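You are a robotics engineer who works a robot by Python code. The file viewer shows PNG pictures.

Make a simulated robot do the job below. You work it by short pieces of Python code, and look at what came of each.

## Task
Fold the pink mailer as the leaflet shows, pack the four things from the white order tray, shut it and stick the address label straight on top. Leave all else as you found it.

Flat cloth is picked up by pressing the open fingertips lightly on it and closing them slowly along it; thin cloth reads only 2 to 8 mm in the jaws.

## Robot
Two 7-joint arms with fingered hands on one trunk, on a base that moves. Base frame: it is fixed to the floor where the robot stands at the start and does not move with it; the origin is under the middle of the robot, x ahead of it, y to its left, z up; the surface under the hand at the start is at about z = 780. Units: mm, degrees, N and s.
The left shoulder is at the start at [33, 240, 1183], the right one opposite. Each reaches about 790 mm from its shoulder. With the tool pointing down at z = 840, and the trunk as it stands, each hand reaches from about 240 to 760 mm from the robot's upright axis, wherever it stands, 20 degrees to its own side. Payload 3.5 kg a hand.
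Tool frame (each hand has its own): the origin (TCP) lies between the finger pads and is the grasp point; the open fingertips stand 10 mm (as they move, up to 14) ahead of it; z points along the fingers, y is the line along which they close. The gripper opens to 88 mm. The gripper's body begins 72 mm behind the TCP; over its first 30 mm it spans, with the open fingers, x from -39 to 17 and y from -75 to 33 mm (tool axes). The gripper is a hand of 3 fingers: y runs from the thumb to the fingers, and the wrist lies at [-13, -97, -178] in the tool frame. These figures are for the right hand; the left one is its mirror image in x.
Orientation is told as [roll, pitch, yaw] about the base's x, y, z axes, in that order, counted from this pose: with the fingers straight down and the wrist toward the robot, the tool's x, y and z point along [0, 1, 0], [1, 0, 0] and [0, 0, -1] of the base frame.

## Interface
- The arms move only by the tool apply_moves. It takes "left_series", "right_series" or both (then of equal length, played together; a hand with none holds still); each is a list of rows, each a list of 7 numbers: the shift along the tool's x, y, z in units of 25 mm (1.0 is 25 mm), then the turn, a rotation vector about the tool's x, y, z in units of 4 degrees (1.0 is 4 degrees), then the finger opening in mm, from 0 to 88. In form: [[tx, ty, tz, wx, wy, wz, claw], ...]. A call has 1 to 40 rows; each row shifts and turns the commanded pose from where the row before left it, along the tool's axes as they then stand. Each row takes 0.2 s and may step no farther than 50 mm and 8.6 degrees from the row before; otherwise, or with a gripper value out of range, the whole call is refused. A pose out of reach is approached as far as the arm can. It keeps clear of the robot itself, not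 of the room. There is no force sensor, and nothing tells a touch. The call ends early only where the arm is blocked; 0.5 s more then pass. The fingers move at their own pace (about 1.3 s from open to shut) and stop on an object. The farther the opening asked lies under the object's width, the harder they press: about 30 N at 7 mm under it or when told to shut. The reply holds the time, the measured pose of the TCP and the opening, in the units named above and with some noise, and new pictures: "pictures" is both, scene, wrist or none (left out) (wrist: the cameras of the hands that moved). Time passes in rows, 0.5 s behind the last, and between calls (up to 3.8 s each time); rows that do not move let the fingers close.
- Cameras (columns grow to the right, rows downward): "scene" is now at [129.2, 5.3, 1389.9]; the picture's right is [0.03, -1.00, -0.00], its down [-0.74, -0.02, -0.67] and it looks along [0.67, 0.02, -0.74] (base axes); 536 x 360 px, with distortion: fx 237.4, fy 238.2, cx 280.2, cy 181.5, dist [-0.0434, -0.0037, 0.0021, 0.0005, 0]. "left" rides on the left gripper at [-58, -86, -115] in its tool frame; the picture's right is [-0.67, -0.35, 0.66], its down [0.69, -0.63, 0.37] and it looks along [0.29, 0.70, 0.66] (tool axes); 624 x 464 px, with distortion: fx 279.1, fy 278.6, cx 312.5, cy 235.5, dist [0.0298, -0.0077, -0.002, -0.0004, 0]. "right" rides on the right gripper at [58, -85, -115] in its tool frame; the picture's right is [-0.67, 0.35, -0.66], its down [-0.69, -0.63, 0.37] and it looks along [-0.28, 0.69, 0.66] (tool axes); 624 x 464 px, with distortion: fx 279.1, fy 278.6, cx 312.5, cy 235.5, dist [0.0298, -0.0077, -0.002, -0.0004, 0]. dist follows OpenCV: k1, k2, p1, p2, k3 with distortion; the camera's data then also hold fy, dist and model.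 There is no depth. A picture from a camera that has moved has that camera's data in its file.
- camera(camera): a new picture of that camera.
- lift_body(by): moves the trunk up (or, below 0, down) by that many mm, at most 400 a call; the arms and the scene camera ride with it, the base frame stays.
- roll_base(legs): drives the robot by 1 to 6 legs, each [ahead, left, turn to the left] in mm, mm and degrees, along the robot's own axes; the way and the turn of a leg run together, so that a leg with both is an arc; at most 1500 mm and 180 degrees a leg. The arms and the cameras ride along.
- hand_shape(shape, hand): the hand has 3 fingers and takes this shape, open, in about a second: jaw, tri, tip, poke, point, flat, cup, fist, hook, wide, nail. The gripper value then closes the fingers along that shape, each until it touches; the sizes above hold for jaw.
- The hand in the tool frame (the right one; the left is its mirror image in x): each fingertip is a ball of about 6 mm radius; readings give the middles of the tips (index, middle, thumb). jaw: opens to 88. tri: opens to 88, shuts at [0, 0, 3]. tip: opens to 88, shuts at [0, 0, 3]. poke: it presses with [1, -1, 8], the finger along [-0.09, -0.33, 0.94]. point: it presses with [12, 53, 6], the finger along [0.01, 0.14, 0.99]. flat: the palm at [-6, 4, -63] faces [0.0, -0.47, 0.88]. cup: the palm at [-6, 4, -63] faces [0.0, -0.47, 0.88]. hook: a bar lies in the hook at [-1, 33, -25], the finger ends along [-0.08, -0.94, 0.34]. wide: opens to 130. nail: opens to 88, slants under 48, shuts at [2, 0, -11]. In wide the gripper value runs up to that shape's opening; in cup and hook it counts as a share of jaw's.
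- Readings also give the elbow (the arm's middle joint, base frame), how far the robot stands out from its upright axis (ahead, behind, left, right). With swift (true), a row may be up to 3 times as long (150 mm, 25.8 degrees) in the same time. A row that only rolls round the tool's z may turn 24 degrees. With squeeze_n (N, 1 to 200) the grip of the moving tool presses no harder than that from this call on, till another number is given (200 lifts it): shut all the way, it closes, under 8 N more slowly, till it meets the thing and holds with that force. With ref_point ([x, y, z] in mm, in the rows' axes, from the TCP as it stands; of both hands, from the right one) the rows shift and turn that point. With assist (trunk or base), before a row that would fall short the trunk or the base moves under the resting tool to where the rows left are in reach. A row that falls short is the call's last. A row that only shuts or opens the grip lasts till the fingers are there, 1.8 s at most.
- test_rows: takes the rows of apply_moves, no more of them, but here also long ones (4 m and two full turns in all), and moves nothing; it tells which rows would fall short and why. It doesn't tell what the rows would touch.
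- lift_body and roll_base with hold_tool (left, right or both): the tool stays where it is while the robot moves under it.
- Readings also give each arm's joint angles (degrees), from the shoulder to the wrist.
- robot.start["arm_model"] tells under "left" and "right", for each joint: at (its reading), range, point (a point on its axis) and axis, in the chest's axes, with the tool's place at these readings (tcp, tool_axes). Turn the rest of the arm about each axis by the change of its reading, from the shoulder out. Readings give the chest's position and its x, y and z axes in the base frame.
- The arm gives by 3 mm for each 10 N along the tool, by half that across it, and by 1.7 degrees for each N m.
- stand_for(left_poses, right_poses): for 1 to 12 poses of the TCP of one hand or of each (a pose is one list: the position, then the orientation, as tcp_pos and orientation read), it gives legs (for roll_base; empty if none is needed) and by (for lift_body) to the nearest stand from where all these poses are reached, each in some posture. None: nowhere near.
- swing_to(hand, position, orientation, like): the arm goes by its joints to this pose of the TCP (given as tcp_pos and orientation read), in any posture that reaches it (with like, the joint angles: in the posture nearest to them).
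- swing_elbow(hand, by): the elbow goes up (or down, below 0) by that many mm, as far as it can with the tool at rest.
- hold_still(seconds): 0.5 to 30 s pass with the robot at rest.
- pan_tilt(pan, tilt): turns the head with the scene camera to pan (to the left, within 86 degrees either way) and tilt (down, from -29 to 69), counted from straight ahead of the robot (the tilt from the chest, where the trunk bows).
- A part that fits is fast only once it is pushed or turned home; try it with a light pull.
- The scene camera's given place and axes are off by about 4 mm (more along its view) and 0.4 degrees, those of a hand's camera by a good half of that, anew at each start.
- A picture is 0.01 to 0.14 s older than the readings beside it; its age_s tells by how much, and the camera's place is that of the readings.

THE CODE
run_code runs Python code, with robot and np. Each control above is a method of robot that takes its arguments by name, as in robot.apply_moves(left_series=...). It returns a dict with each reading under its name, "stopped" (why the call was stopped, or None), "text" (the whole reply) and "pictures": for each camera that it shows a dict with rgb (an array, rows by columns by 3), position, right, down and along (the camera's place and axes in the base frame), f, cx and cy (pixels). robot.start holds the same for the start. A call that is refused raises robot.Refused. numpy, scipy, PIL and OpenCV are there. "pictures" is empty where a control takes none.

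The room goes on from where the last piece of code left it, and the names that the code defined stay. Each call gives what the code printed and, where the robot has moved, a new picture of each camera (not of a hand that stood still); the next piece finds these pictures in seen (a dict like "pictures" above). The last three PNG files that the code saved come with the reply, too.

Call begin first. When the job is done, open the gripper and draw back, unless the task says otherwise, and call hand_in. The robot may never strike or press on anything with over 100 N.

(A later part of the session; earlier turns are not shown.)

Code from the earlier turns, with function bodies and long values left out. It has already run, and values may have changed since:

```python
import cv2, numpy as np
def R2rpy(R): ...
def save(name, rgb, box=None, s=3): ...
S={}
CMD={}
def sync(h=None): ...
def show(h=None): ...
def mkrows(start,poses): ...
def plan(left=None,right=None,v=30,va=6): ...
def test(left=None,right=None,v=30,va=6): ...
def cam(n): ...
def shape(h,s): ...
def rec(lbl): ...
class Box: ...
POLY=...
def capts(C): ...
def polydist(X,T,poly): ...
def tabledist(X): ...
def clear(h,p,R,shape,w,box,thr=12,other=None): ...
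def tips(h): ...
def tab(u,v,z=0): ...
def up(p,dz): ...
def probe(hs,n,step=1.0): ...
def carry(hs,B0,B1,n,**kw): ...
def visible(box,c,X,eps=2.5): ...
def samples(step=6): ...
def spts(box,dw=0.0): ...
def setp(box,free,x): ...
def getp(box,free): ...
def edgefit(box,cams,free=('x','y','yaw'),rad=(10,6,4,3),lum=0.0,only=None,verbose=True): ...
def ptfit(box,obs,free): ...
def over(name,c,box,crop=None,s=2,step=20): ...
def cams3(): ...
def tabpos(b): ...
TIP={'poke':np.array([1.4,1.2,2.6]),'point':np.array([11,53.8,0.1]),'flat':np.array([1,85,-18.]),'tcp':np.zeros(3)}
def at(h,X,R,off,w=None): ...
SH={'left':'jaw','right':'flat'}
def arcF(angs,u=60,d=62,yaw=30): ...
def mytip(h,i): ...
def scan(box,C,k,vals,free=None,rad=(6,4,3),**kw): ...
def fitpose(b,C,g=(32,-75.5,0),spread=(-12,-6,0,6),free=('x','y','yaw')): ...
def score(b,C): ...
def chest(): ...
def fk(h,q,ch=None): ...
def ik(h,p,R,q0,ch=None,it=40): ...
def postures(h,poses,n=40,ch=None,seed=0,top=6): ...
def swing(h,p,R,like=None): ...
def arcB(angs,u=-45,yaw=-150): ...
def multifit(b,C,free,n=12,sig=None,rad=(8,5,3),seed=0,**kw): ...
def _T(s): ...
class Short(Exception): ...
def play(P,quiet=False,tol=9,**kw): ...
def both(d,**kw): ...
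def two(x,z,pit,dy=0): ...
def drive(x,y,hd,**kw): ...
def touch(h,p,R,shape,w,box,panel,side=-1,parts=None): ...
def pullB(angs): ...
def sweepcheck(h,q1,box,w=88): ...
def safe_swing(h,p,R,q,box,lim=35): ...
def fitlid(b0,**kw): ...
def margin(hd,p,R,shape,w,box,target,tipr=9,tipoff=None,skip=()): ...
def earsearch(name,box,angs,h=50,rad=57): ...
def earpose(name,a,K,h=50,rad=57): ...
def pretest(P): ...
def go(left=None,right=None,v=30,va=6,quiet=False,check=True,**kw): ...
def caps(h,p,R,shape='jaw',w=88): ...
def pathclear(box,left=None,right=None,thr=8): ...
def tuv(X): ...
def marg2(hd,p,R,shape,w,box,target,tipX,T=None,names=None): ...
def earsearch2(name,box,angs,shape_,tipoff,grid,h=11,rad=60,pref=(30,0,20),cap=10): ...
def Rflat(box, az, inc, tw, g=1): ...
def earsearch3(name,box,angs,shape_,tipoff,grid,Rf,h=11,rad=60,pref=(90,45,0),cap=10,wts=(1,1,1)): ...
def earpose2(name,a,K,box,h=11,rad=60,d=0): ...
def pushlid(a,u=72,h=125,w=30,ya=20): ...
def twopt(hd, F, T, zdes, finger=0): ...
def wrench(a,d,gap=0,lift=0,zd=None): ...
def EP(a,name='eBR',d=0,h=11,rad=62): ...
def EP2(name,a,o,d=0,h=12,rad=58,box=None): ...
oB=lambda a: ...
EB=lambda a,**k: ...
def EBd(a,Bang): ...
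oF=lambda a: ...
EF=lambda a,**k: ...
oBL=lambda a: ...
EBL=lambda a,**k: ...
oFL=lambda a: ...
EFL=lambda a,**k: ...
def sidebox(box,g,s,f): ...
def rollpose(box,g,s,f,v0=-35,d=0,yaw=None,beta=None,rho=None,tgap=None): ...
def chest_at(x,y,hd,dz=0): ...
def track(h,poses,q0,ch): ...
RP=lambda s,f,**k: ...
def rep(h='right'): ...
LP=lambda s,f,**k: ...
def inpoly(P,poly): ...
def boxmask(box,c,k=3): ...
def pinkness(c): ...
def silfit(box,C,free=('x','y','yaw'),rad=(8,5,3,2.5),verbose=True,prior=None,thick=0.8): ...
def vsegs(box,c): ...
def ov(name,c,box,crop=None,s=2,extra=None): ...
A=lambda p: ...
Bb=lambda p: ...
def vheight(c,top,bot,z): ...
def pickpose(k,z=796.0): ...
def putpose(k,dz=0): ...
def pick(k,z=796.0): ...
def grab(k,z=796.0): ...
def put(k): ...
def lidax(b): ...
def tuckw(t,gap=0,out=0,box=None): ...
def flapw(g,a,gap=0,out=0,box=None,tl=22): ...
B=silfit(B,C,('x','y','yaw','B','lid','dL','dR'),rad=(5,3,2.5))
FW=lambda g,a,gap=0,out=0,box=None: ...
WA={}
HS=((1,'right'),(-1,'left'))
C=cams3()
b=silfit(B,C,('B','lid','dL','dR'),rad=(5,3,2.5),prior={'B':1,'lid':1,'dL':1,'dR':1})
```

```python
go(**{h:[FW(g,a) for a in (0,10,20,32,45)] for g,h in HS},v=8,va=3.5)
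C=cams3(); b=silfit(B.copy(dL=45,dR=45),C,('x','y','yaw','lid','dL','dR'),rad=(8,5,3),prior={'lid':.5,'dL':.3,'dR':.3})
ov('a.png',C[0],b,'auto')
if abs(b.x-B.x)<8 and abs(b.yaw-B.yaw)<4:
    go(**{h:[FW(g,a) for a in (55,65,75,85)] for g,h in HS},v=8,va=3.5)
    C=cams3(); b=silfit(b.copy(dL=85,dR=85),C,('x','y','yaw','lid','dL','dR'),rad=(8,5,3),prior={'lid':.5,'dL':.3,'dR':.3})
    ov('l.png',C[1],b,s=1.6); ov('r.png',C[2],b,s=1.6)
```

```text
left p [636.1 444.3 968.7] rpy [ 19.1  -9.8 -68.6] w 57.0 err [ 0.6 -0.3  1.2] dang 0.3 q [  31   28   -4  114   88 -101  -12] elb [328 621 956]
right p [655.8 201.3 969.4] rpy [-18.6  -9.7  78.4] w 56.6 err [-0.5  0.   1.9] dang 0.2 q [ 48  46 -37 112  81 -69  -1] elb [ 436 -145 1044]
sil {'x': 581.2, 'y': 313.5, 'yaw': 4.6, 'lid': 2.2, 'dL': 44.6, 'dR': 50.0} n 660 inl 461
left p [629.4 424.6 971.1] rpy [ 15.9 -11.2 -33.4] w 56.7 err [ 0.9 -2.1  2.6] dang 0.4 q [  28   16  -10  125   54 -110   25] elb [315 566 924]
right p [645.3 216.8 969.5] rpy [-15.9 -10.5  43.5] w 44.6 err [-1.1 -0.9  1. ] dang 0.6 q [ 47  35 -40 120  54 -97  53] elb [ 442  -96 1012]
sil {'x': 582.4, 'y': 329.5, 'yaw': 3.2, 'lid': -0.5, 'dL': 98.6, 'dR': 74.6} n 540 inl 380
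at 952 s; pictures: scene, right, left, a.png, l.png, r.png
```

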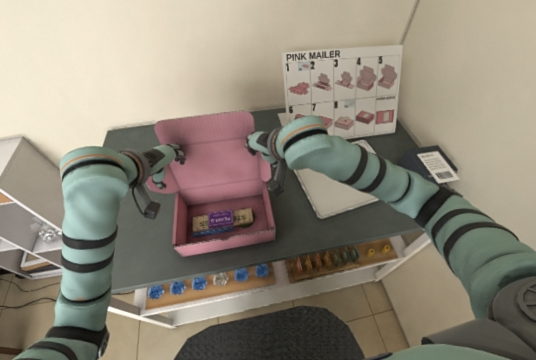

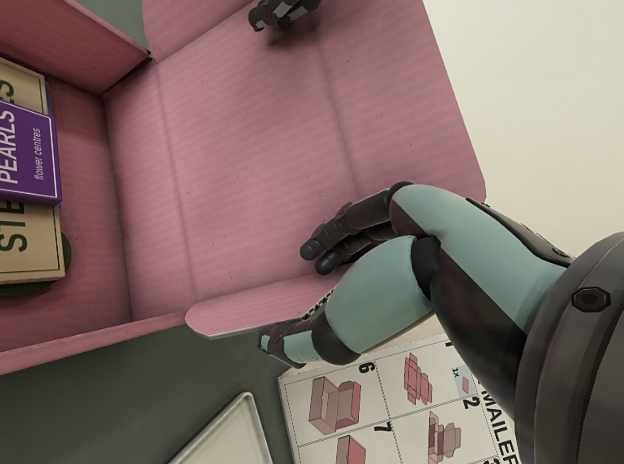

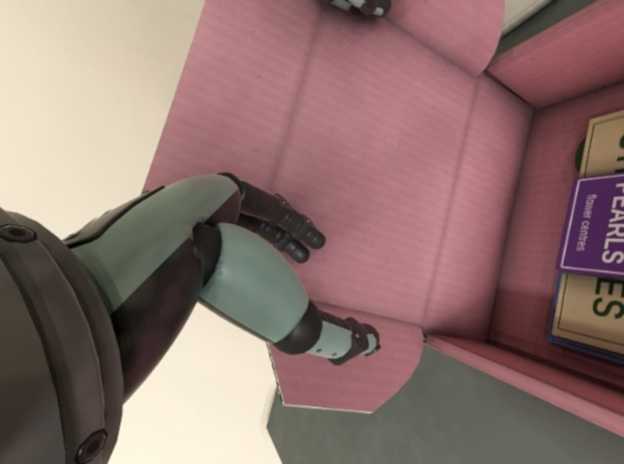

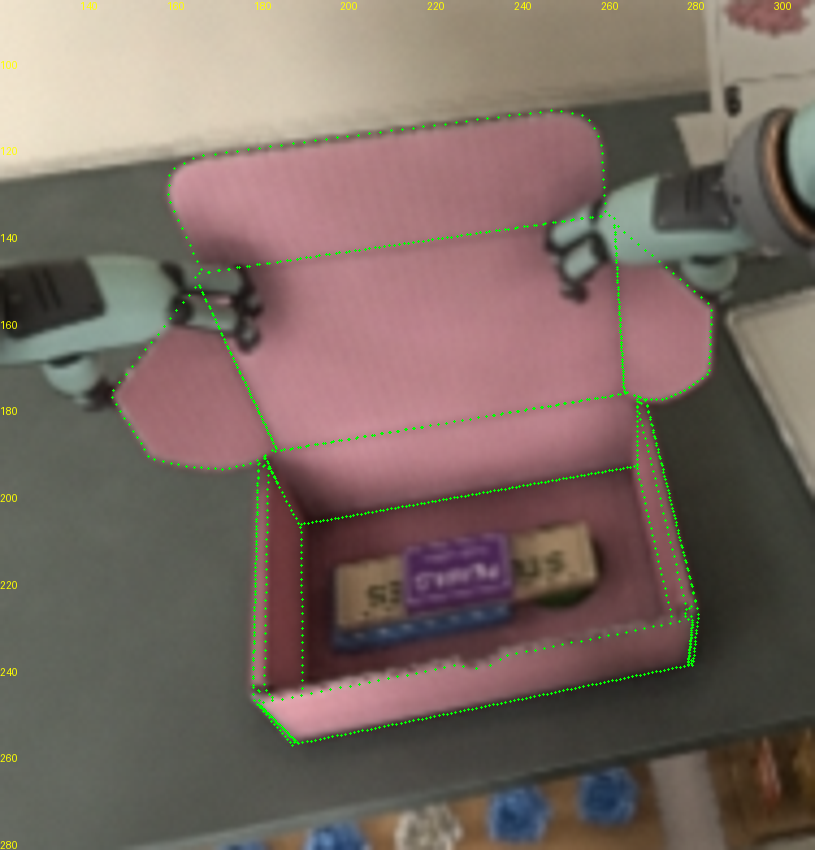

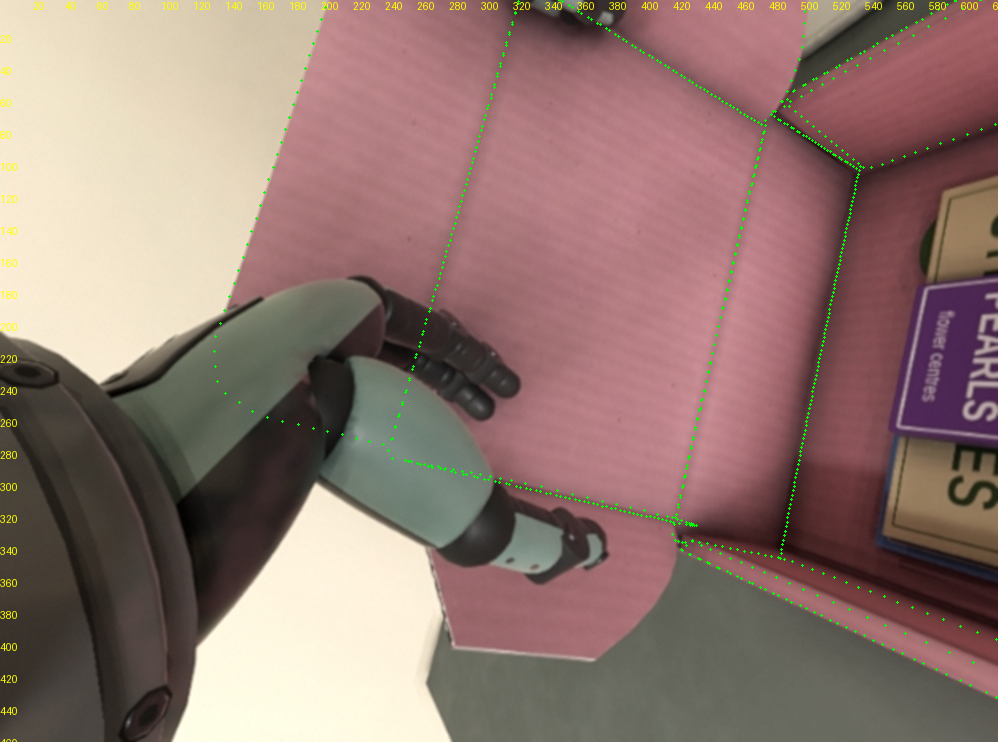

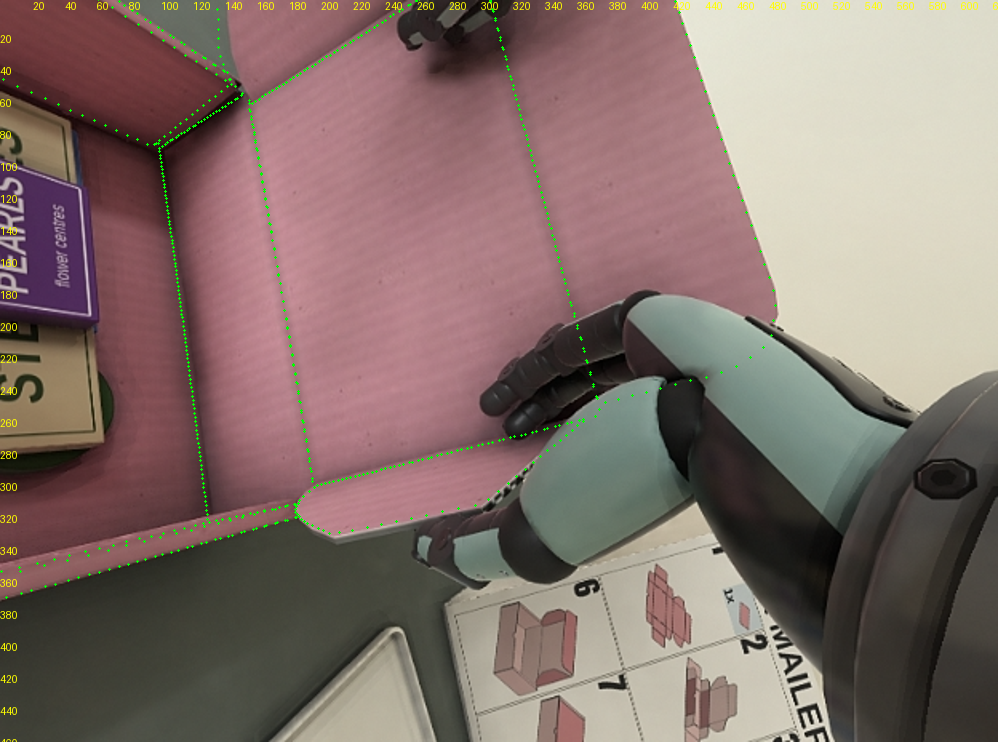

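```python
p,R=CMD['left'][:2]
go(left=[(p-R[:,2]*50+B.M@np.array([0,-8,0]),R,62)],v=15)
C=cams3(); b=silfit(b.copy(dL=28,dR=75),C,('x','y','yaw','lid','dL','dR'),rad=(10,6,4,3),prior={'lid':.5,'dL':.1,'dR':.3})
ov('l.png',C[1],b,s=1.6); ov('s.png',C[0],b,'auto'); rep('right')
```

```text
left p [ 607.3  417.6 1017.6] rpy [ 16.1 -11.2 -33.5] w 64.0 err [ 1.8 -2.1  1.8] dang 0.5 q [  33   15   -9  132   64 -127   37] elb [342 556 938]
sil {'x': 583.5, 'y': 330.4, 'yaw': 3.1, 'lid': -0.4, 'dL': 49.0, 'dR': 74.3} n 629 inl 441
[array([ 85. ,  75.8, 188.3]), array([ 95.2,  83.7, 192.4]), array([122.8,  35.6, 180.1])] 43.3 err [ 0.9 -1.2  1. ]
at 955 s; pictures: scene, left, l.png, s.png
```

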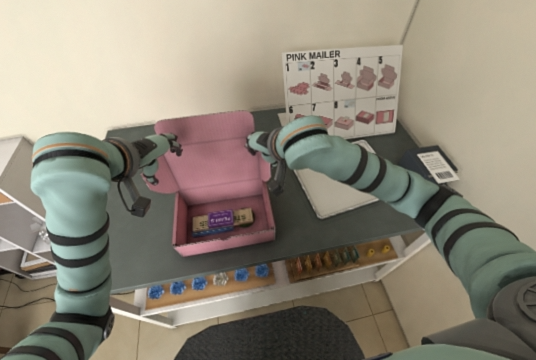

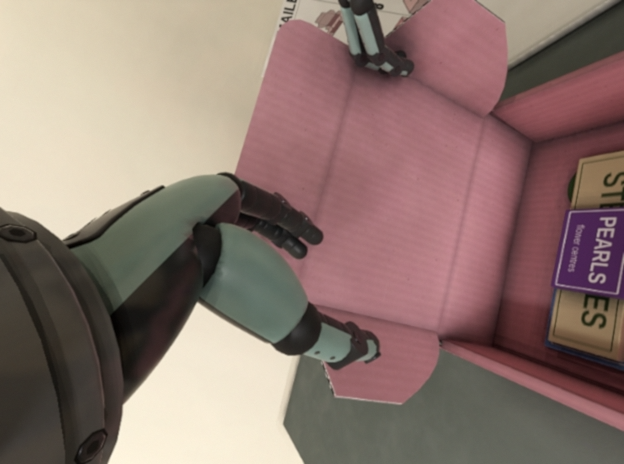

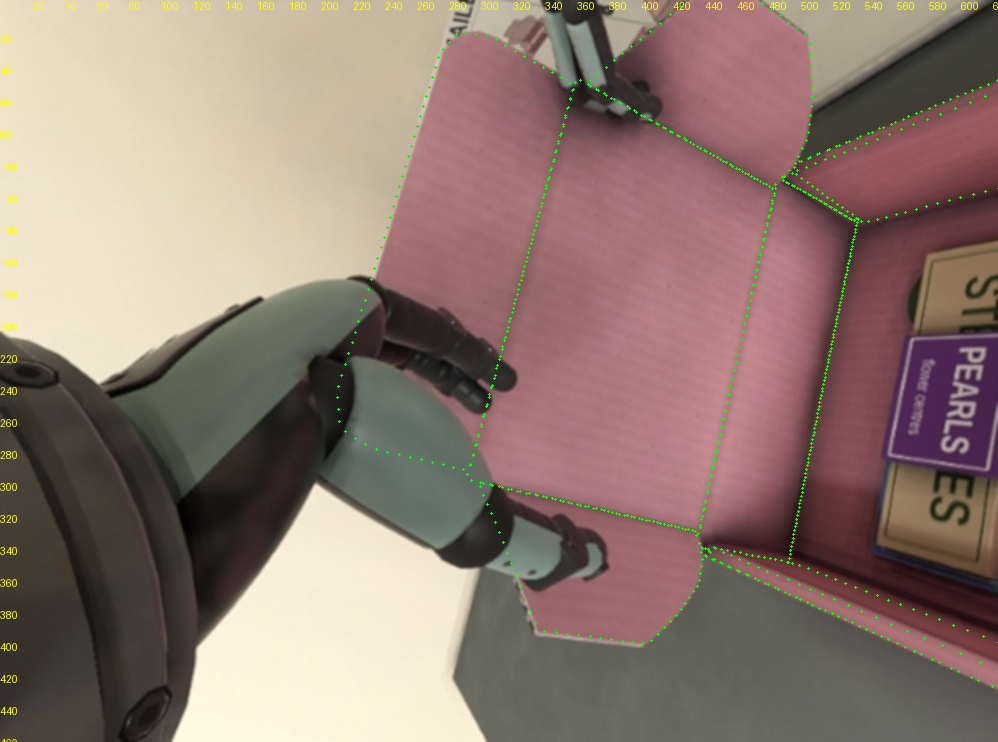

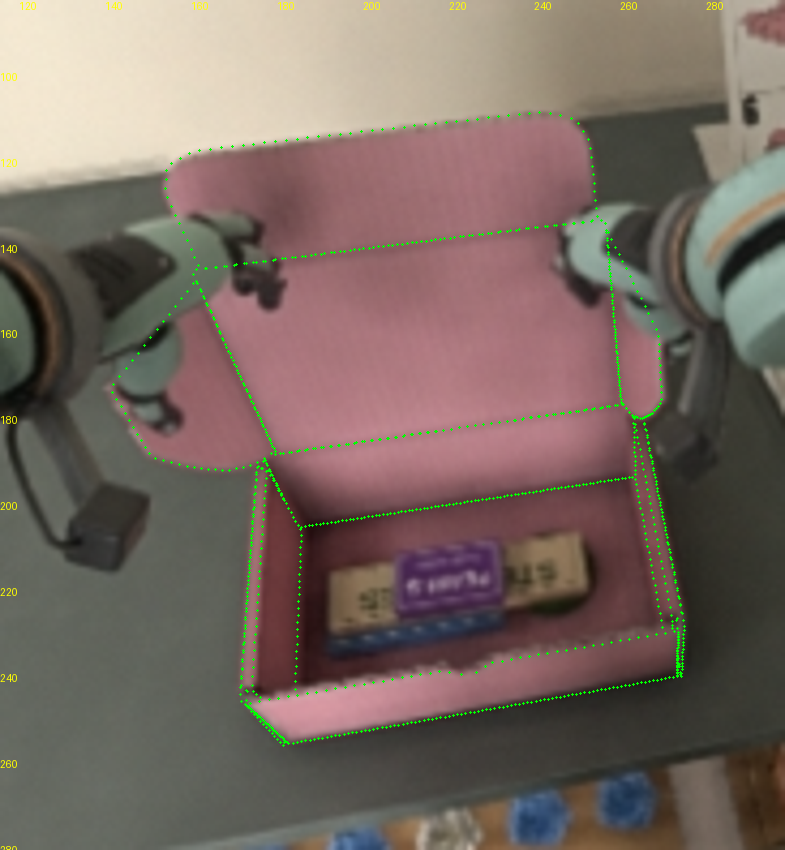

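```python
B=b.copy()
go(right=[FW(1,65,1),FW(1,50,3),FW(1,38,6)],v=8,va=4)
go(right=[FW(1,38,6,50)],v=15)
WL=[(B.P(-150,-90,200),B.O(10,-30,-45),40)]; WR=[(B.P(170,-40,260),B.O(0,-10,60),40)]
pathclear(B.copy(dR=42),left=WL,right=WR,thr=15)
go(left=WL,right=WR,v=20)
C=cams3(); B=silfit(B.copy(dR=40),C,('x','y','yaw','B','lid','dL','dR'),rad=(10,6,4,3),prior={'B':1,'lid':.5,'dL':.1,'dR':.1})
ov('l.png',C[1],B,s=1.6); ov('r.png',C[2],B,s=1.6)
```

```text
right p [661.  205.5 968.9] rpy [-16.2 -10.   90.9] w 58.3 err [-1.8 -2.1  1. ] dang 0.3 q [ 51  45 -37 102 100 -70 -22] elb [ 447 -134 1057]
right p [ 648.6  197.9 1016.8] rpy [-16.2  -9.9  90.8] w 58.3 err [-0.3 -1.   1.7] dang 0.4 q [ 55  50 -35 108 104 -73 -15] elb [ 450 -151 1081]
clear: {}
of 7 rows: left hand would fall short: row 4, 5, 6, 7 (row 4: joint 4 at its end (1 is at the shoulder); short by 8.0 mm and 1.0 degrees; the last pose is in reach with the trunk moved by 50.0 mm; with assist the robot looks for a place from which the rows are in reach)
left 
Traceback (most recent call last):
  File "code195", line 6, in <module>
    go(left=WL,right=WR,v=20)
    ~~^^^^^^^^^^^^^^^^^^^^^^^
  File "code93", line 8, in go
    if check: pretest(P)
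              ~~~~~~~^^^
  File "code93", line 5, in pretest
    if 'fall short' in r['text']: print('of',n,'rows:',r['text'].split('fingertips')[0]); raise Short('pretest')
                                                                                          ^^^^^^^^^^^^^^^^^^^^^^
Short: pretest
at 960 s; pictures: scene, right
```

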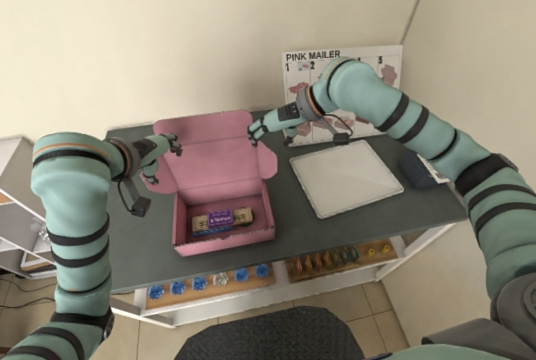

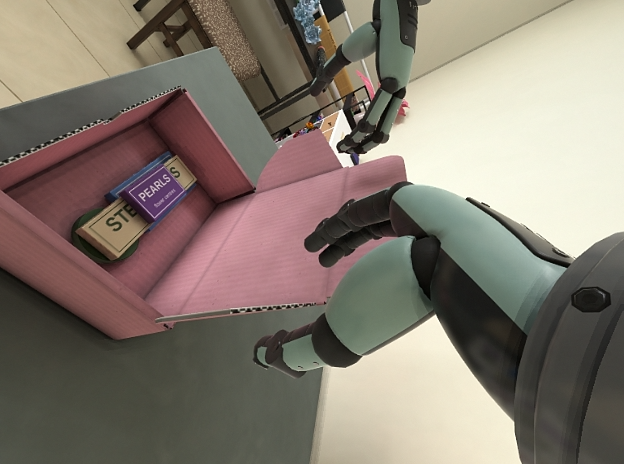

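```python
go(right=[(CMD['right'][0]+B.M@np.array([20,-50,15]),)],v=20,quiet=True)
drive(75,285,3.5); CMD['left'][2]=62; CMD['right'][2]=58
shape('left','flat'); SH['left']='flat'; sync('left'); CMD['left'][2]=0
C=cams3(); B=silfit(B.copy(dR=42),C,('x','y','yaw','B','lid','dL','dR'),rad=(10,6,4,3),prior={'B':1,'lid':.5,'dL':.1,'dR':.1})
ov('l.png',C[1],B,s=1.6); ov('r.png',C[2],B,s=1.6); show()
```

```text
None [77.0, 281.8, 3.5]
sil {'x': 587.3, 'y': 329.5, 'yaw': 4.5, 'B': 83.4, 'lid': 2.3, 'dL': 44.7, 'dR': 55.1} n 954 inl 586
left p [ 536.7  449.7 1017.3] rpy [ 16.1 -11.1 -34. ] w 80.6 err [0. 0. 0.] dang 0.0 q [  33   15   -8  132   64 -127   37] elb [278 591 935]
right p [ 526.2  207.3 1031.4] rpy [-16.2 -10.   90.3] w 58.3 err [ 0.3 -0.4 -0.2] dang 0.1 q [ 51  58 -32 120 106 -72  -9] elb [ 349 -156 1098]
at 964 s; pictures: scene, right, left, l.png, r.png
```

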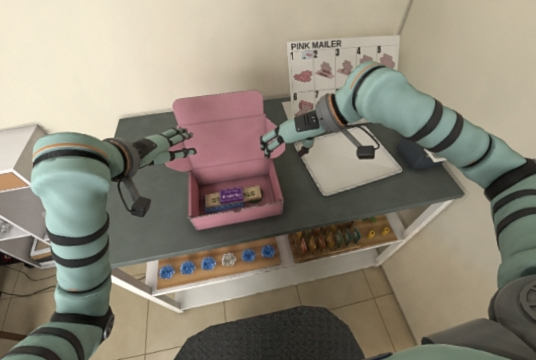

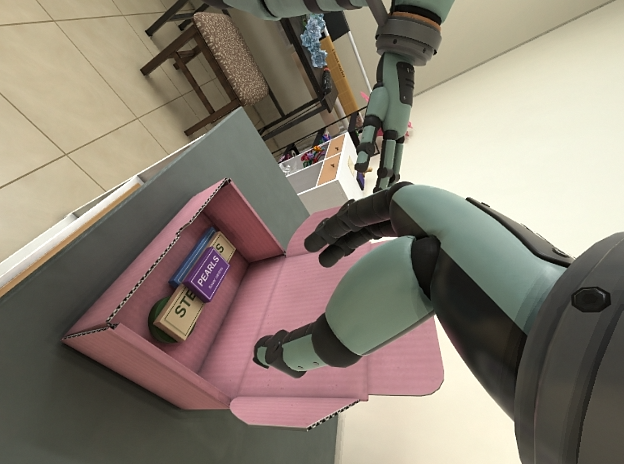

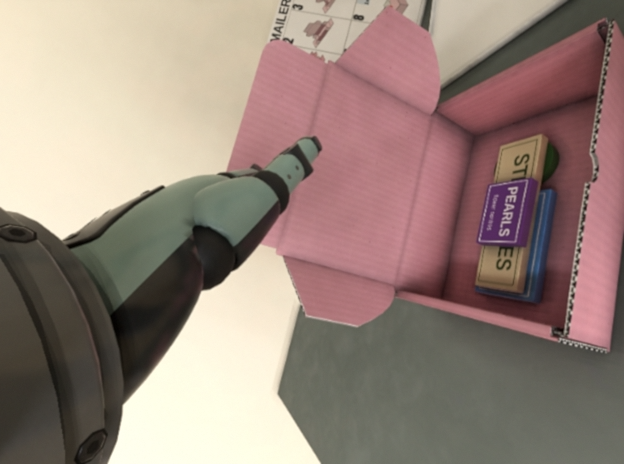

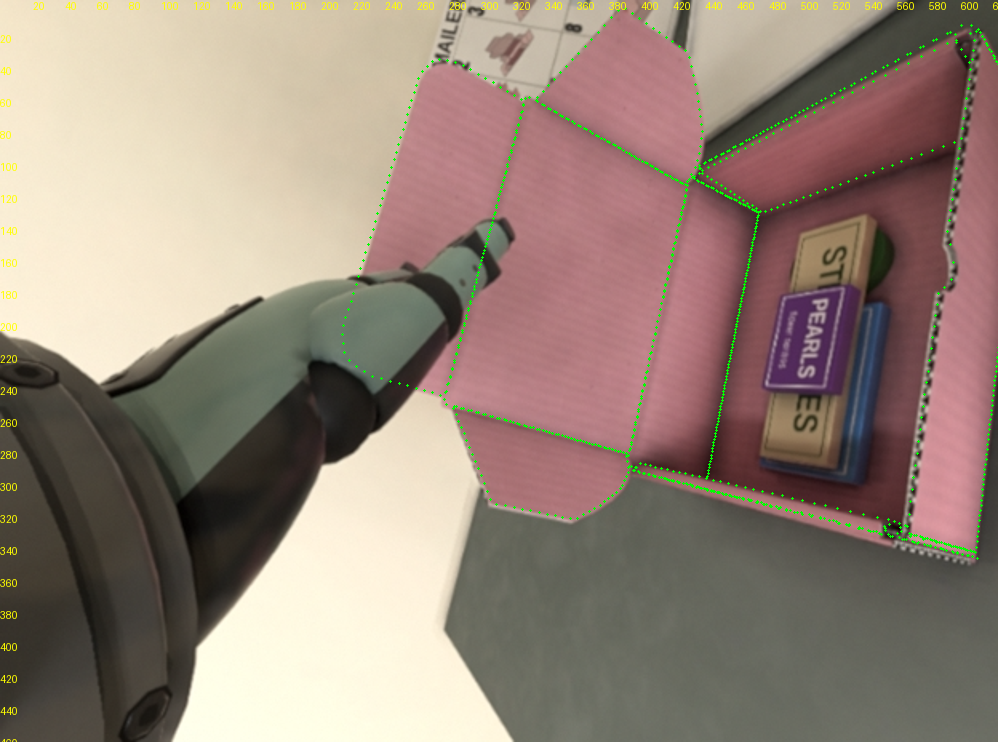

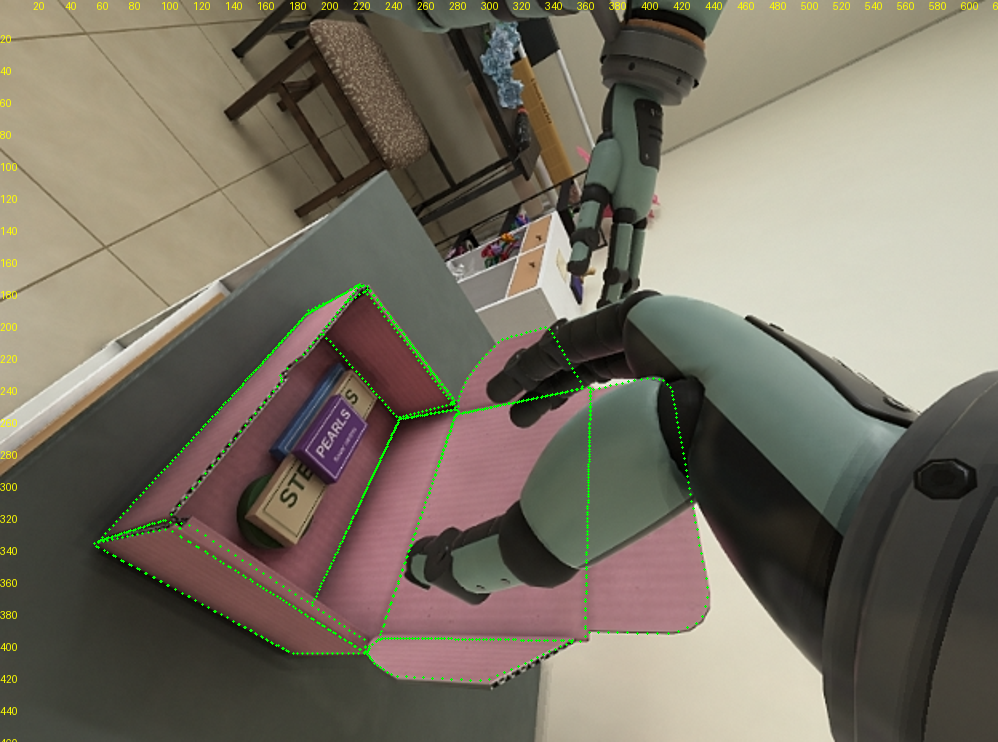

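```python
C=cams3()
save('s.png',C[0]['rgb'],None,2)
save('l.png',C[1]['rgb'],None,1.5)
save('r.png',C[2]['rgb'],None,1.5)
print(B.__dict__)
import inspect
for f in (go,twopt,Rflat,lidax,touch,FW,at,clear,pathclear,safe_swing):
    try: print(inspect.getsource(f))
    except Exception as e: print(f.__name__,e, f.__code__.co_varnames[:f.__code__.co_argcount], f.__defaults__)
```

```text
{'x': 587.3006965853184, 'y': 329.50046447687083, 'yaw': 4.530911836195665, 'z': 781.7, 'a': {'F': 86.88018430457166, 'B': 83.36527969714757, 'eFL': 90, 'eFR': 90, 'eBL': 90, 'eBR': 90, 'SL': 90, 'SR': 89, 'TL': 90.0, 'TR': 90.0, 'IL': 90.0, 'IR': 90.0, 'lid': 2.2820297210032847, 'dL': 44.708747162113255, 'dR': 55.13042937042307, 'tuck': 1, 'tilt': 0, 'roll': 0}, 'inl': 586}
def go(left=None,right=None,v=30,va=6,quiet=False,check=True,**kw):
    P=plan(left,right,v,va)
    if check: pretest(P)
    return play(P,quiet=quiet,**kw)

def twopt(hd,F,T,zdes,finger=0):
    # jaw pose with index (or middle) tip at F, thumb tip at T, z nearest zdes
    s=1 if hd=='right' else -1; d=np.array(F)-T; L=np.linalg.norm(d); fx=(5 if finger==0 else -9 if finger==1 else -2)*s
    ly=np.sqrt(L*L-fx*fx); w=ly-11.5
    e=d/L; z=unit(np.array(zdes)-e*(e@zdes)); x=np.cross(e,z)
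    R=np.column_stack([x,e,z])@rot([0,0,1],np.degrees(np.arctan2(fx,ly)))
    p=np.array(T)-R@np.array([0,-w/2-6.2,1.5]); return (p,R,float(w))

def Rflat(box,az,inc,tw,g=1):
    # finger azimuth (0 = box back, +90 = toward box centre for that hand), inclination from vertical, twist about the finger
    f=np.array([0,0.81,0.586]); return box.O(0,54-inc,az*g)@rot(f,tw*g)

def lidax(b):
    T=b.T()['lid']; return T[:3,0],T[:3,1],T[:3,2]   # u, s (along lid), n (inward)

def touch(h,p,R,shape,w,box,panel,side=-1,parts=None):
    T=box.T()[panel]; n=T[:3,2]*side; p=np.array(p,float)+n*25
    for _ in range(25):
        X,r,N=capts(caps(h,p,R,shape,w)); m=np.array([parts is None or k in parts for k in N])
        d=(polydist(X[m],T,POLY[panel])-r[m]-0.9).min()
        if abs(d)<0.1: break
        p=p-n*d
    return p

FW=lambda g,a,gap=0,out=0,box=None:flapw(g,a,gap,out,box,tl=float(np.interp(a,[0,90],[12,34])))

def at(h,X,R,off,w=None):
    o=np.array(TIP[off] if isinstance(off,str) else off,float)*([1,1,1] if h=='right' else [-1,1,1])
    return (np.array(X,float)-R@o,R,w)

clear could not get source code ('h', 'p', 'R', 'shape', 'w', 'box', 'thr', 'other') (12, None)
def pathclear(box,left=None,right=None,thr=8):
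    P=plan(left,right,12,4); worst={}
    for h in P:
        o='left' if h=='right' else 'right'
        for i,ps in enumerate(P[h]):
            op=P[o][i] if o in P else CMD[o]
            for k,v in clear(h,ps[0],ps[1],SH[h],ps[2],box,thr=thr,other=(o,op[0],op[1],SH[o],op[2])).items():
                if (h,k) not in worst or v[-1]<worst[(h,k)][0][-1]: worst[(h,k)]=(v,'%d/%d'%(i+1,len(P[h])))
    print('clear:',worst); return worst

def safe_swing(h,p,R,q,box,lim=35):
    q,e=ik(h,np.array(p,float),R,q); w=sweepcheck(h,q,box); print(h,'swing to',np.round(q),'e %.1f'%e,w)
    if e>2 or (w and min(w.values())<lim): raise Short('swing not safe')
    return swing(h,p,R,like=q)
at 964 s; pictures: s.png, l.png, r.png
```

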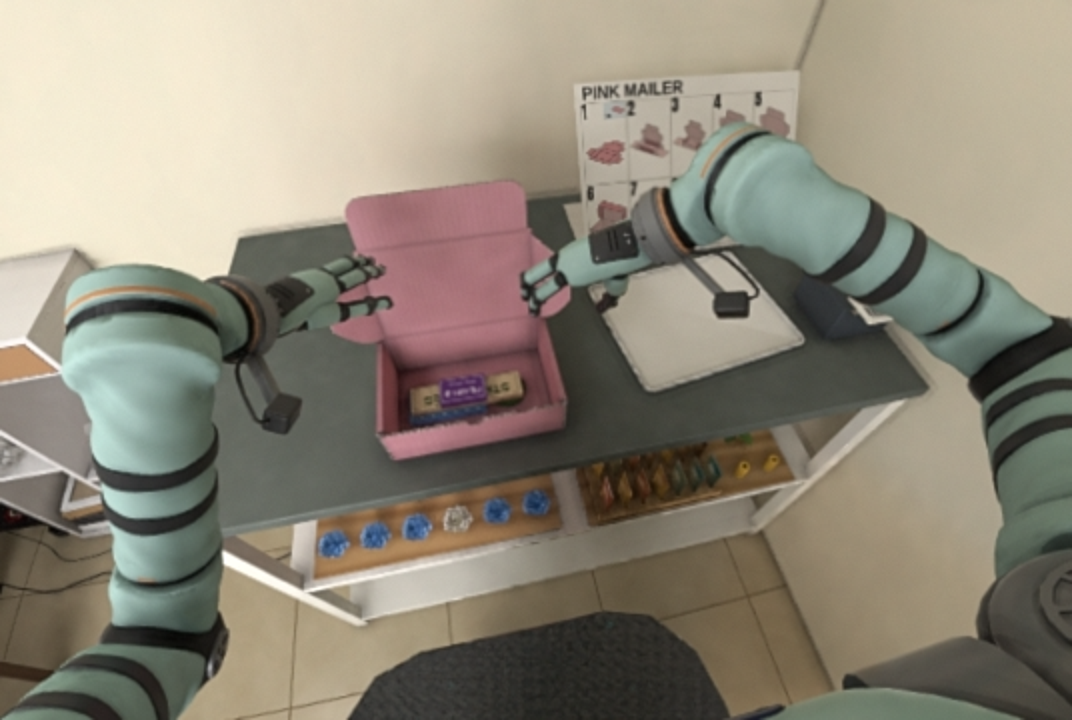

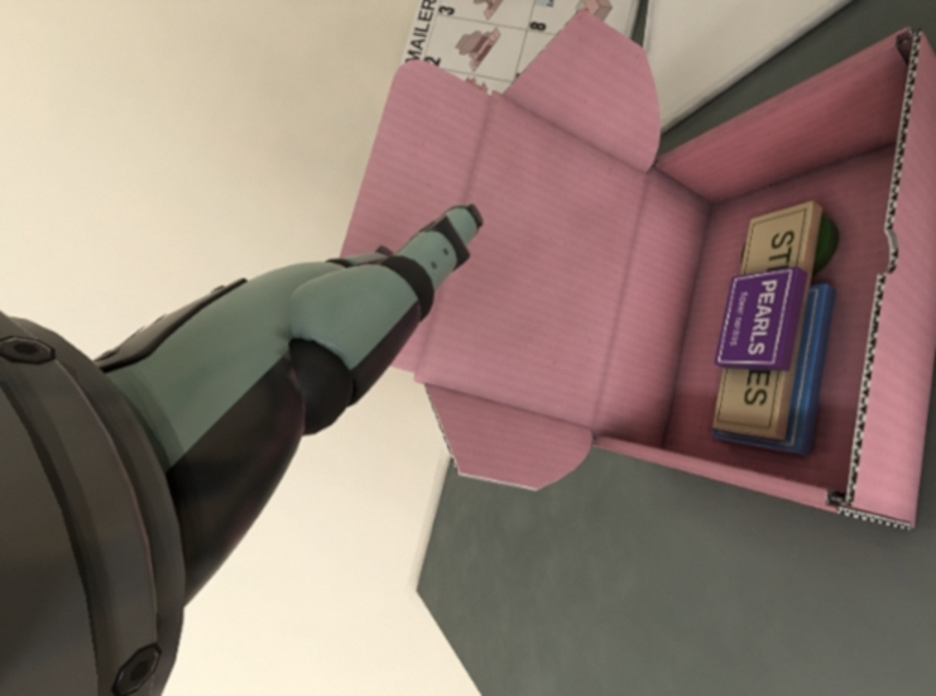

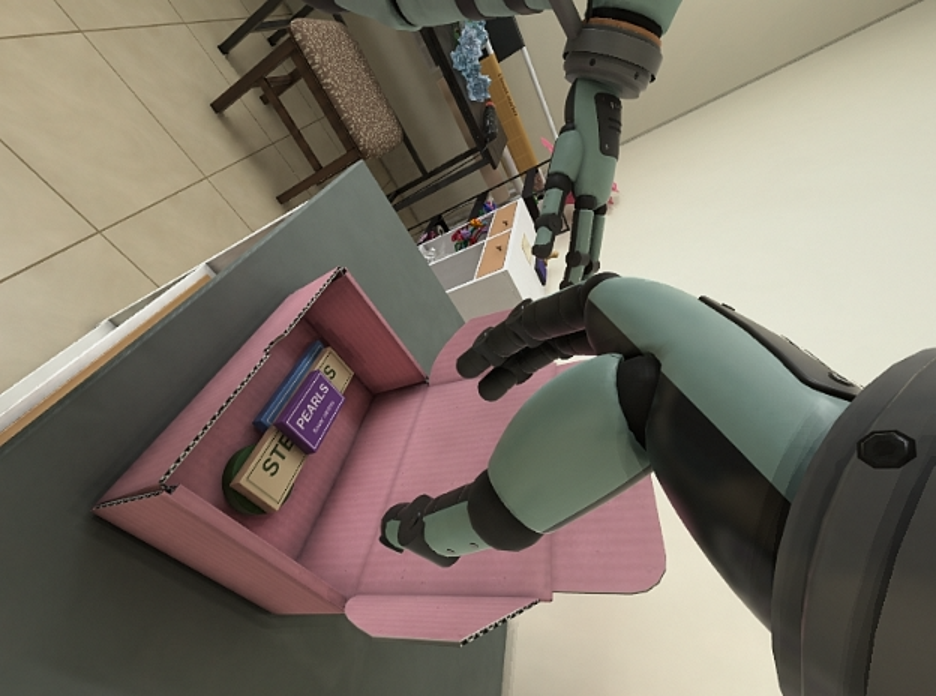

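```python
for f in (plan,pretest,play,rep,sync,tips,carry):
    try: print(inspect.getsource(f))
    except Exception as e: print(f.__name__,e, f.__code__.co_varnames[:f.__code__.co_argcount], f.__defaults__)
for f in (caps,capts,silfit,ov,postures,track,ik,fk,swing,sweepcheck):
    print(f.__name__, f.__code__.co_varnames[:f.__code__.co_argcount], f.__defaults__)
print(TIP); print({k:np.round(v,1).tolist() for k,v in POLY.items() if k in('lid','tuck','dL','dR','F','B')})
print(CMD); rep('left'); rep('right')
```

```text
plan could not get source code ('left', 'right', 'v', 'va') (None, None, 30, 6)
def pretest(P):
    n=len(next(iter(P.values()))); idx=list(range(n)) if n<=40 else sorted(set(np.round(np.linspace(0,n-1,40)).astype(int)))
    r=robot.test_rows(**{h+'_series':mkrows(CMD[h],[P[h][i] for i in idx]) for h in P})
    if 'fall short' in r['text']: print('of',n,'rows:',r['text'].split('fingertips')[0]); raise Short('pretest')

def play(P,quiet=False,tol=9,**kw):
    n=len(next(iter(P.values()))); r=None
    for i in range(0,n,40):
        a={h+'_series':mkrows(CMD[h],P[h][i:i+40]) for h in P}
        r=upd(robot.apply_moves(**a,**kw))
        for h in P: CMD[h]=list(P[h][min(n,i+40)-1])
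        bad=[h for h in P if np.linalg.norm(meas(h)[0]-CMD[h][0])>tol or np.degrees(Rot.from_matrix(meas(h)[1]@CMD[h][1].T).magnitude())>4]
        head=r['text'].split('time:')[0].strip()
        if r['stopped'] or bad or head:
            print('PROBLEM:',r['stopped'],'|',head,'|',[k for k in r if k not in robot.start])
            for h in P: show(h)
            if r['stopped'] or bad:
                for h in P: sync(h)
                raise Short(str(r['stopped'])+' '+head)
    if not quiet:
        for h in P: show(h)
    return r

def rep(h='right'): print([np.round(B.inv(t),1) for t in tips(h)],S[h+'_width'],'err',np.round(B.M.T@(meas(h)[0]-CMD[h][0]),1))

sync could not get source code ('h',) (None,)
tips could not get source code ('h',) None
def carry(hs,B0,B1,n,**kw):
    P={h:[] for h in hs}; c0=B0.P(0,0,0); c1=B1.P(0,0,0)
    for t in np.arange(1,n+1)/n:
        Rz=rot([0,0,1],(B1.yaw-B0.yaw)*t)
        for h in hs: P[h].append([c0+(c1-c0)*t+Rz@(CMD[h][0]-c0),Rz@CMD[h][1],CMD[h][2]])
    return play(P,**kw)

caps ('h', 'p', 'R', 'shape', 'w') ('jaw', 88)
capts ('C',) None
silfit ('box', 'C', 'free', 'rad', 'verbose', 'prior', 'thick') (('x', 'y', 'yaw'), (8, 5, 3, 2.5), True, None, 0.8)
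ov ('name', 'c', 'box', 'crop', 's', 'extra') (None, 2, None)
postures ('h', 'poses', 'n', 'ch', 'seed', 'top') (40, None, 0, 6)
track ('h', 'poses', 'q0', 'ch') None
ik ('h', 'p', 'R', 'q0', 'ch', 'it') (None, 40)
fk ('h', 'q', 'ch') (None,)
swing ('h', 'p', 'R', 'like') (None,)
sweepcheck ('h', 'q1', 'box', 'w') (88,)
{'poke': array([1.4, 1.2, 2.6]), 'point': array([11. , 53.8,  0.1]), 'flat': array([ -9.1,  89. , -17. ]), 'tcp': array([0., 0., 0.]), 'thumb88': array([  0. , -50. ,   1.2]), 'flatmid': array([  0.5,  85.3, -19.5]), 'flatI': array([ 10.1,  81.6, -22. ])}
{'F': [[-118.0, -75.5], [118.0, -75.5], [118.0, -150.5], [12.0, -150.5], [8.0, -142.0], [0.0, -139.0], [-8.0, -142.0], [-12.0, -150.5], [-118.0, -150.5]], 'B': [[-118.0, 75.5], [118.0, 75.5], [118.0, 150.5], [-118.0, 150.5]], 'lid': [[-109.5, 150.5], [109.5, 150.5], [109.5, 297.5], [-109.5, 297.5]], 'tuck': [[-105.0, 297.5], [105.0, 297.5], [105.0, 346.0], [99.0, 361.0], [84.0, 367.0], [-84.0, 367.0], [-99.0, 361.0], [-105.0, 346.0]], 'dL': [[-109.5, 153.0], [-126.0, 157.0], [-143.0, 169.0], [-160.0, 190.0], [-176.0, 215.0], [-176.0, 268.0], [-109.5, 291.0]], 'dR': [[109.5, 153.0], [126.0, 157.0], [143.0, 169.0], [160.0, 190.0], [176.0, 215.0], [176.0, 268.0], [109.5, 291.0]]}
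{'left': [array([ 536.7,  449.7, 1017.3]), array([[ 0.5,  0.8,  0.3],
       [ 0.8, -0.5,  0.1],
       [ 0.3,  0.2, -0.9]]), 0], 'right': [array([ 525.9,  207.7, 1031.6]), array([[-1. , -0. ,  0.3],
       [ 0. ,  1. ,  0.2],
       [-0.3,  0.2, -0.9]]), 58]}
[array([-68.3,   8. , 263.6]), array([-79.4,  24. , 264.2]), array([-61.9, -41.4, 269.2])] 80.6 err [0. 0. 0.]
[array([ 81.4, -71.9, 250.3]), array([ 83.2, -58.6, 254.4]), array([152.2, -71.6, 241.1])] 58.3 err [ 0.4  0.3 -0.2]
at 964 s; pictures: none, as the robot has not moved
```

```python
def tuckpose(box,t,r=54,u=35,yaw=15,pitch=0,gap=0,w=88,roll=0):
    b=box.copy(tuck=t); R=box.O(roll,pitch,yaw)
    X=b.pt('tuck',u,297.5+r,-7.2)
    p=X-R@np.array([-9,w/2+6,3])
    p=touch('right',p,R,'jaw',w,b,'tuck',-1)
    n=-b.T()['tuck'][:3,2]
    return (p+n*gap,R,w)
RL=Rflat(B,35,90,0,-1)
pL=at('left',B.pt('lid',-15,150.5+117,7.2),RL,'flat',0)
pL=(touch('left',pL[0],RL,'flat',0,B,'lid',1),RL,0)
print('L',np.round(pL[0]),np.round(R2rpy(RL)),np.round(B.inv(pL[0])))
print(clear('left',pL[0],RL,'flat',0,B,thr=20))
for t in (0,20,40,60,80,90,95,100):
    ps=tuckpose(B,t)
    b=B.copy(tuck=t)
    print(t,np.round(B.inv(ps[0])),clear('right',ps[0],ps[1],'jaw',88,b,thr=15,other=('left',pL[0],RL,'flat',0)),'|',clear('left',pL[0],RL,'flat',0,b,thr=15))
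print(postures('left',[pL]))
print(postures('right',[tuckpose(B,t) for t in (0,45,95)]))
print(S['left_joints'] if 'left_joints' in S else list(S.keys()))
```

```text
L [613. 375. 907.] [  0. -36. -30.] [-43.  30. 126.]
{'lid': ('mid', 0.1)}
0 [ 39.  62. 277.] {'tuck': ('index', 0.1)} | {'lid': ('mid', 0.1)}
20 [ 39.  40. 279.] {'tuck': ('index', 0.1)} | {'lid': ('mid', 0.1)}
40 [ 39.  21. 273.] {'tuck': ('index', 0.1)} | {'lid': ('mid', 0.1)}
60 [ 39.   5. 261.] {'tuck': ('index', 0.1)} | {'lid': ('mid', 0.1)}
80 [ 39.  -6. 244.] {'tuck': ('index', 0.1)} | {'lid': ('mid', 0.1)}
90 [ 39.  -9. 234.] {'tuck': ('index', 0.1)} | {'lid': ('mid', 0.1)}
95 [ 39.  -9. 229.] {'tuck': ('mid', 0.1)} | {'lid': ('mid', 0.1)}
100 [ 39. -10. 225.] {'tuck': ('mid', 0.1), 'hand': ('index', 'thumb', 36.9)} | {'lid': ('mid', 0.1), 'tuck': ('palm', 11.5)}
margin 38 [ 24  23 -25 106  34 -43  18] -> [ 24  23 -25 106  34 -43  18] elbow [226 625 922] [226 625 922]
margin 38 [ 33  37 -41 106  19 -37  48] -> [ 33  37 -41 106  19 -37  48] elbow [261 683 973] [261 683 973]
margin 37 [ 44  46 -57 107   4 -36  76] -> [ 44  46 -57 107   4 -36  76] elbow [ 294  710 1026] [ 294  710 1026]
margin 27 [ 18   4  -9 105  44 -54  -7] -> [ 18   4  -9 105  44 -54  -7] elbow [199 538 895] [199 538 895]
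margin 25 [  78   52 -102  107  139   48  -72] -> [  78   52 -102  107  139   48  -72] elbow [ 368  696 1156] [ 368  696 1156]
margin 1 [ 19 -22  12 105  47 -70 -32] -> [ 19 -22  12 105  47 -70 -32] elbow [193 418 913] [193 418 913]
[(38.27900259082341, array([[ 23.8,  22.6, -25.2, 105.7,  33.9, -42.7,  17.9]])), (37.72423688456135, array([[ 33. ,  37.2, -41.5, 106.3,  18.7, -36.6,  47.7]])), (37.22125385090217, array([[ 44. ,  46.4, -57.4, 106.8,   3.9, -36.1,  76. ]])), (26.756394032710908, array([[ 18.3,   3.8,  -9.4, 105.4,  43.6, -53.8,  -7.1]])), (25.353106072501248, array([[  77.8,   52.3, -101.7,  107.2,  138.6,   48.5,  -72.2]])), (1.4044661206545754, array([[ 18.8, -21.6,  11.9, 105.4,  47.3, -69.6, -31.6]])), (1.0938828216450531, array([[  46.1,   47.6,  -60.4,  106.9,  162.9,   36.4, -117.9]]))]
margin 37 [  75   27  -41   88   78 -109   78] -> [  66   30  -45  107   77 -115   91] elbow [ 443   19 1119] [ 425  -11 1079]
margin 36 [110  42 -95  89  94 -64  81] -> [109  45 -99 108  81 -65 101] elbow [ 436    1 1297] [ 433  -15 1295]
margin 32 [ 121   39 -111   89 -108   50 -127] -> [ 122   41 -115  108 -127   51 -102] elbow [ 422   25 1341] [ 418   17 1346]
margin 18 [  63    0   -8   88   56 -130   62] -> [  48   -4  -14  106   55 -140   68] elbow [ 402  121 1039] [349 121 974]
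margin 18 [  97   41  -77   89 -136   79 -144] -> [  93   45  -80  108 -146   82 -129] elbow [ 446  -11 1241] [ 442  -35 1225]
margin 5 [ 134   31 -132   89  110  -31   72] -> [ 142   24 -142  107   72  -21  117] elbow [ 394   76 1388] [ 369  114 1412]
[(36.93913786461687, array([[  74.8,   26.9,  -40.6,   88.3,   78.3, -109.3,   77.6],
       [  71.8,   29.6,  -42. ,  100.6,   82.1, -116.1,   88.2],
       [  65.9,   30.1,  -44.8,  107.1,   77.4, -115.2,   91.4]])), (36.03733603516932, array([[109.8,  42. , -94.9,  89.3,  93.5, -63.8,  80.8],
       [112. ,  45.4, -96.8, 101.6,  89.6, -65.6,  91.8],
       [109.2,  44.9, -99.4, 108. ,  80.9, -65.4, 101.4]])), (31.87288438612066, array([[ 120.8,   39.5, -111.1,   89.1, -108. ,   50.2, -127.3],
       [ 124.1,   42.4, -112.9,  101.4, -115.4,   51. , -115.1],
       [ 121.9,   41.1, -115.1,  107.7, -126.7,   50.9, -102.4]])), (18.173628369213834, array([[  63.5,    0.1,   -8.4,   87.6,   55.6, -130.2,   61.7],
       [  57. ,   -4.8,   -8.1,   99.7,   58.5, -143.1,   68.5],
       [  48.3,   -4.1,  -13.6,  106. ,   55.3, -139.5,   67.9]])), (17.79315771318781, array([[  97.1,   41.1,  -76.6,   89.2, -135.6,   78.9, -143.6],
       [  97.1,   44.7,  -77.4,  101.5, -139.6,   82.4, -135.9],
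       [  93.3,   44.8,  -80. ,  108. , -146.2,   82.2, -128.8]])), (5.057731717301408, array([[ 134. ,   31.1, -132.3,   88.5,  110.3,  -30.8,   71.8],
       [ 142.3,   28.8, -139. ,  100.6,   98.8,  -23.2,   87.6],
       [ 141.9,   24.5, -141.9,  106.8,   71.6,  -20.9,  117.5]])), (1.7870565430918113, array([[ 63.7, -16.8,  10.4,  87.6, 120.2, 128.8, 130.1],
       [ 56.4, -17.9,   3.4,  99.6, 112.1, 140.3, 123.5],
       [ 46. , -21.2,  -0.7, 105.8, 112.7, 134.9, 125.2]])), (1.268125546288264, array([[  64.7,  -20.4,   15. ,   87.7,   26.9, -127.1,   37.7],
       [  56.8,  -21.5,    6.9,   99.7,   34.7, -138.3,   46.5],
       [  46. ,  -21.7,   -0.3,  105.8,   32.7, -134.7,   45.2]])), (1.0, array([[  79.2,   31.5,  -48.5,   88.6, -162.5,  102.5, -164.8],
       [  78.2,   35.8,  -51.7,  100.9, -163. ,  106.2, -157.7],
       [  76.4,   38.6,  -58.9,  107.5, -163. ,  101.2, -147.9]])), (1.0, array([[ 139.6,   24.8, -142.6,   88.3,  -66.3,   20.9, -129.8],
       [ 146.4,   23.2, -146. ,  100.3,  -81.2,   14.6, -105.9],
       [ 142.9,   23.1, -143.4,  106.8, -119.5,   18.9,  -70.2]]))]
['stopped', 'time', 'left_tcp_pos', 'left_orientation', 'left_width', 'left_shape', 'left_fingertips', 'left_joint angles', 'left_elbow', 'right_tcp_pos', 'right_orientation', 'right_width', 'right_shape', 'right_fingertips', 'right_joint angles', 'right_elbow', 'trunk travel left (down, up)', 'robot x, y, heading', 'stands out', 'chest position', 'chest axes', 'head pan, tilt', 'arm_model', "right joints allow a turn about the tool's z of", 'stopped in row 6 (right hand)', 'right hand out of reach, approached as far as the arm can', "left joints allow a turn about the tool's z of", 'left hand out of reach, approached as far as the arm can', 'the left hand was carried 13.0 mm aside',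 'the right hand was carried 17.0 mm aside']
at 964 s; pictures: none, as the robot has not moved
```

```python
eu,es,en=lidax(B)
fd=RL@np.array([0,0.81,0.586])
L1=(pL[0]+en*70+np.array([0,0,45]),RL,0); L2=(pL[0]+en*12,RL,0)
r0=tuckpose(B,1,gap=12)
R1=(CMD['right'][0]+np.array([0,0,40]),CMD['right'][1],88); R2=(r0[0]+np.array([0,0,40]),r0[1],88)
pathclear(B,left=[L1,L2],right=[R1,R2],thr=25)
Pp=plan([L1,L2],[R1,R2],30,6)
for h in Pp:
    q=track(h,Pp[h],S[h+'_joint angles'],None) if False else None
r=robot.test_rows(**{h+'_series':mkrows(CMD[h],Pp[h]) for h in Pp}); print(r['text'][:600])
```

```text
clear: {('left', 'lid'): (('mid', 12.1), '27/27'), ('right', 'tuck'): (('mid', 15.7), '24/27')}
every row is in reach
left fingertips at the last pose, as now bent (base frame): [[642.0, 341.0, 967.0], [659.0, 352.0, 965.0], [593.0, 334.0, 964.0]]
right fingertips at the last pose, as now bent (base frame): [[694.0, 313.0, 1095.0], [699.0, 300.0, 1095.0], [629.0, 284.0, 1096.0]]
at 964 s; pictures: scene
```

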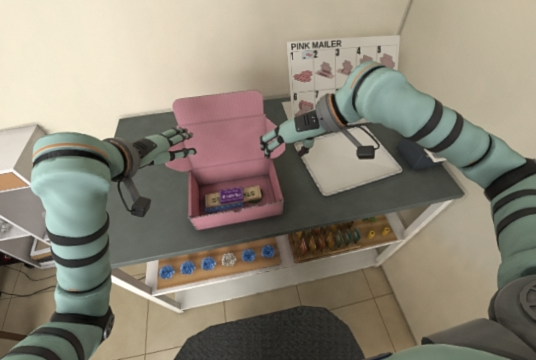

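```python
go(left=[L1,L2],right=[R1,R2],v=25,va=6)
rep('left'); rep('right')
C=cams3()
B2=silfit(B,C,free=('x','y','yaw','lid','tuck','dL','dR'))
print(B2.__dict__ if B2 is not None else None)
ov('l.png',C[1],B2,None,1.5); ov('r.png',C[2],B2,None,1.5)
```

```text
left p [600.4 377.3 908.7] rpy [  0.  -35.8 -30.7] w 0.2 err [-1.1  3.4  0.4] dang 0.3 q [ 19  14 -18 109  39 -50   7] elb [201 593 901]
right p [ 663.8  295.9 1099.5] rpy [ 0.   0.2 19.4] w 82.0 err [ 0.9 -0.2  1.3] dang 0.2 q [ 90  37 -57  85  90 -96  78] elb [ 450    0 1204]
[array([ -8.1,  54.8, 190.7]), array([-17.5,  74. , 192.1]), array([-10.2,  10.1, 186.9])] 0.2 err [-3.5 -0.8  0.4]
[array([ 23. , 118.4, 314.7]), array([ 35.5, 124. , 313.6]), array([ 52.3,  25.1, 316.5])] 82.0 err [0.3 0.9 1.3]
sil {'x': 584.4, 'y': 330.8, 'yaw': 4.0, 'lid': -0.3, 'tuck': 3.7, 'dL': 47.1, 'dR': 54.0} n 605 inl 388
{'x': 584.4316073698324, 'y': 330.7785703068081, 'yaw': 3.9578883429540124, 'z': 781.7, 'a': {'F': 86.88018430457166, 'B': 83.36527969714757, 'eFL': 90, 'eFR': 90, 'eBL': 90, 'eBR': 90, 'SL': 90, 'SR': 89, 'TL': 90.0, 'TR': 90.0, 'IL': 90.0, 'IR': 90.0, 'lid': -0.29377022651365425, 'dL': 47.10815920338579, 'dR': 53.98207294188064, 'tuck': 3.7197730558276256, 'tilt': 0, 'roll': 0}, 'inl': 388}
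at 968 s; pictures: scene, right, left, l.png, r.png
```

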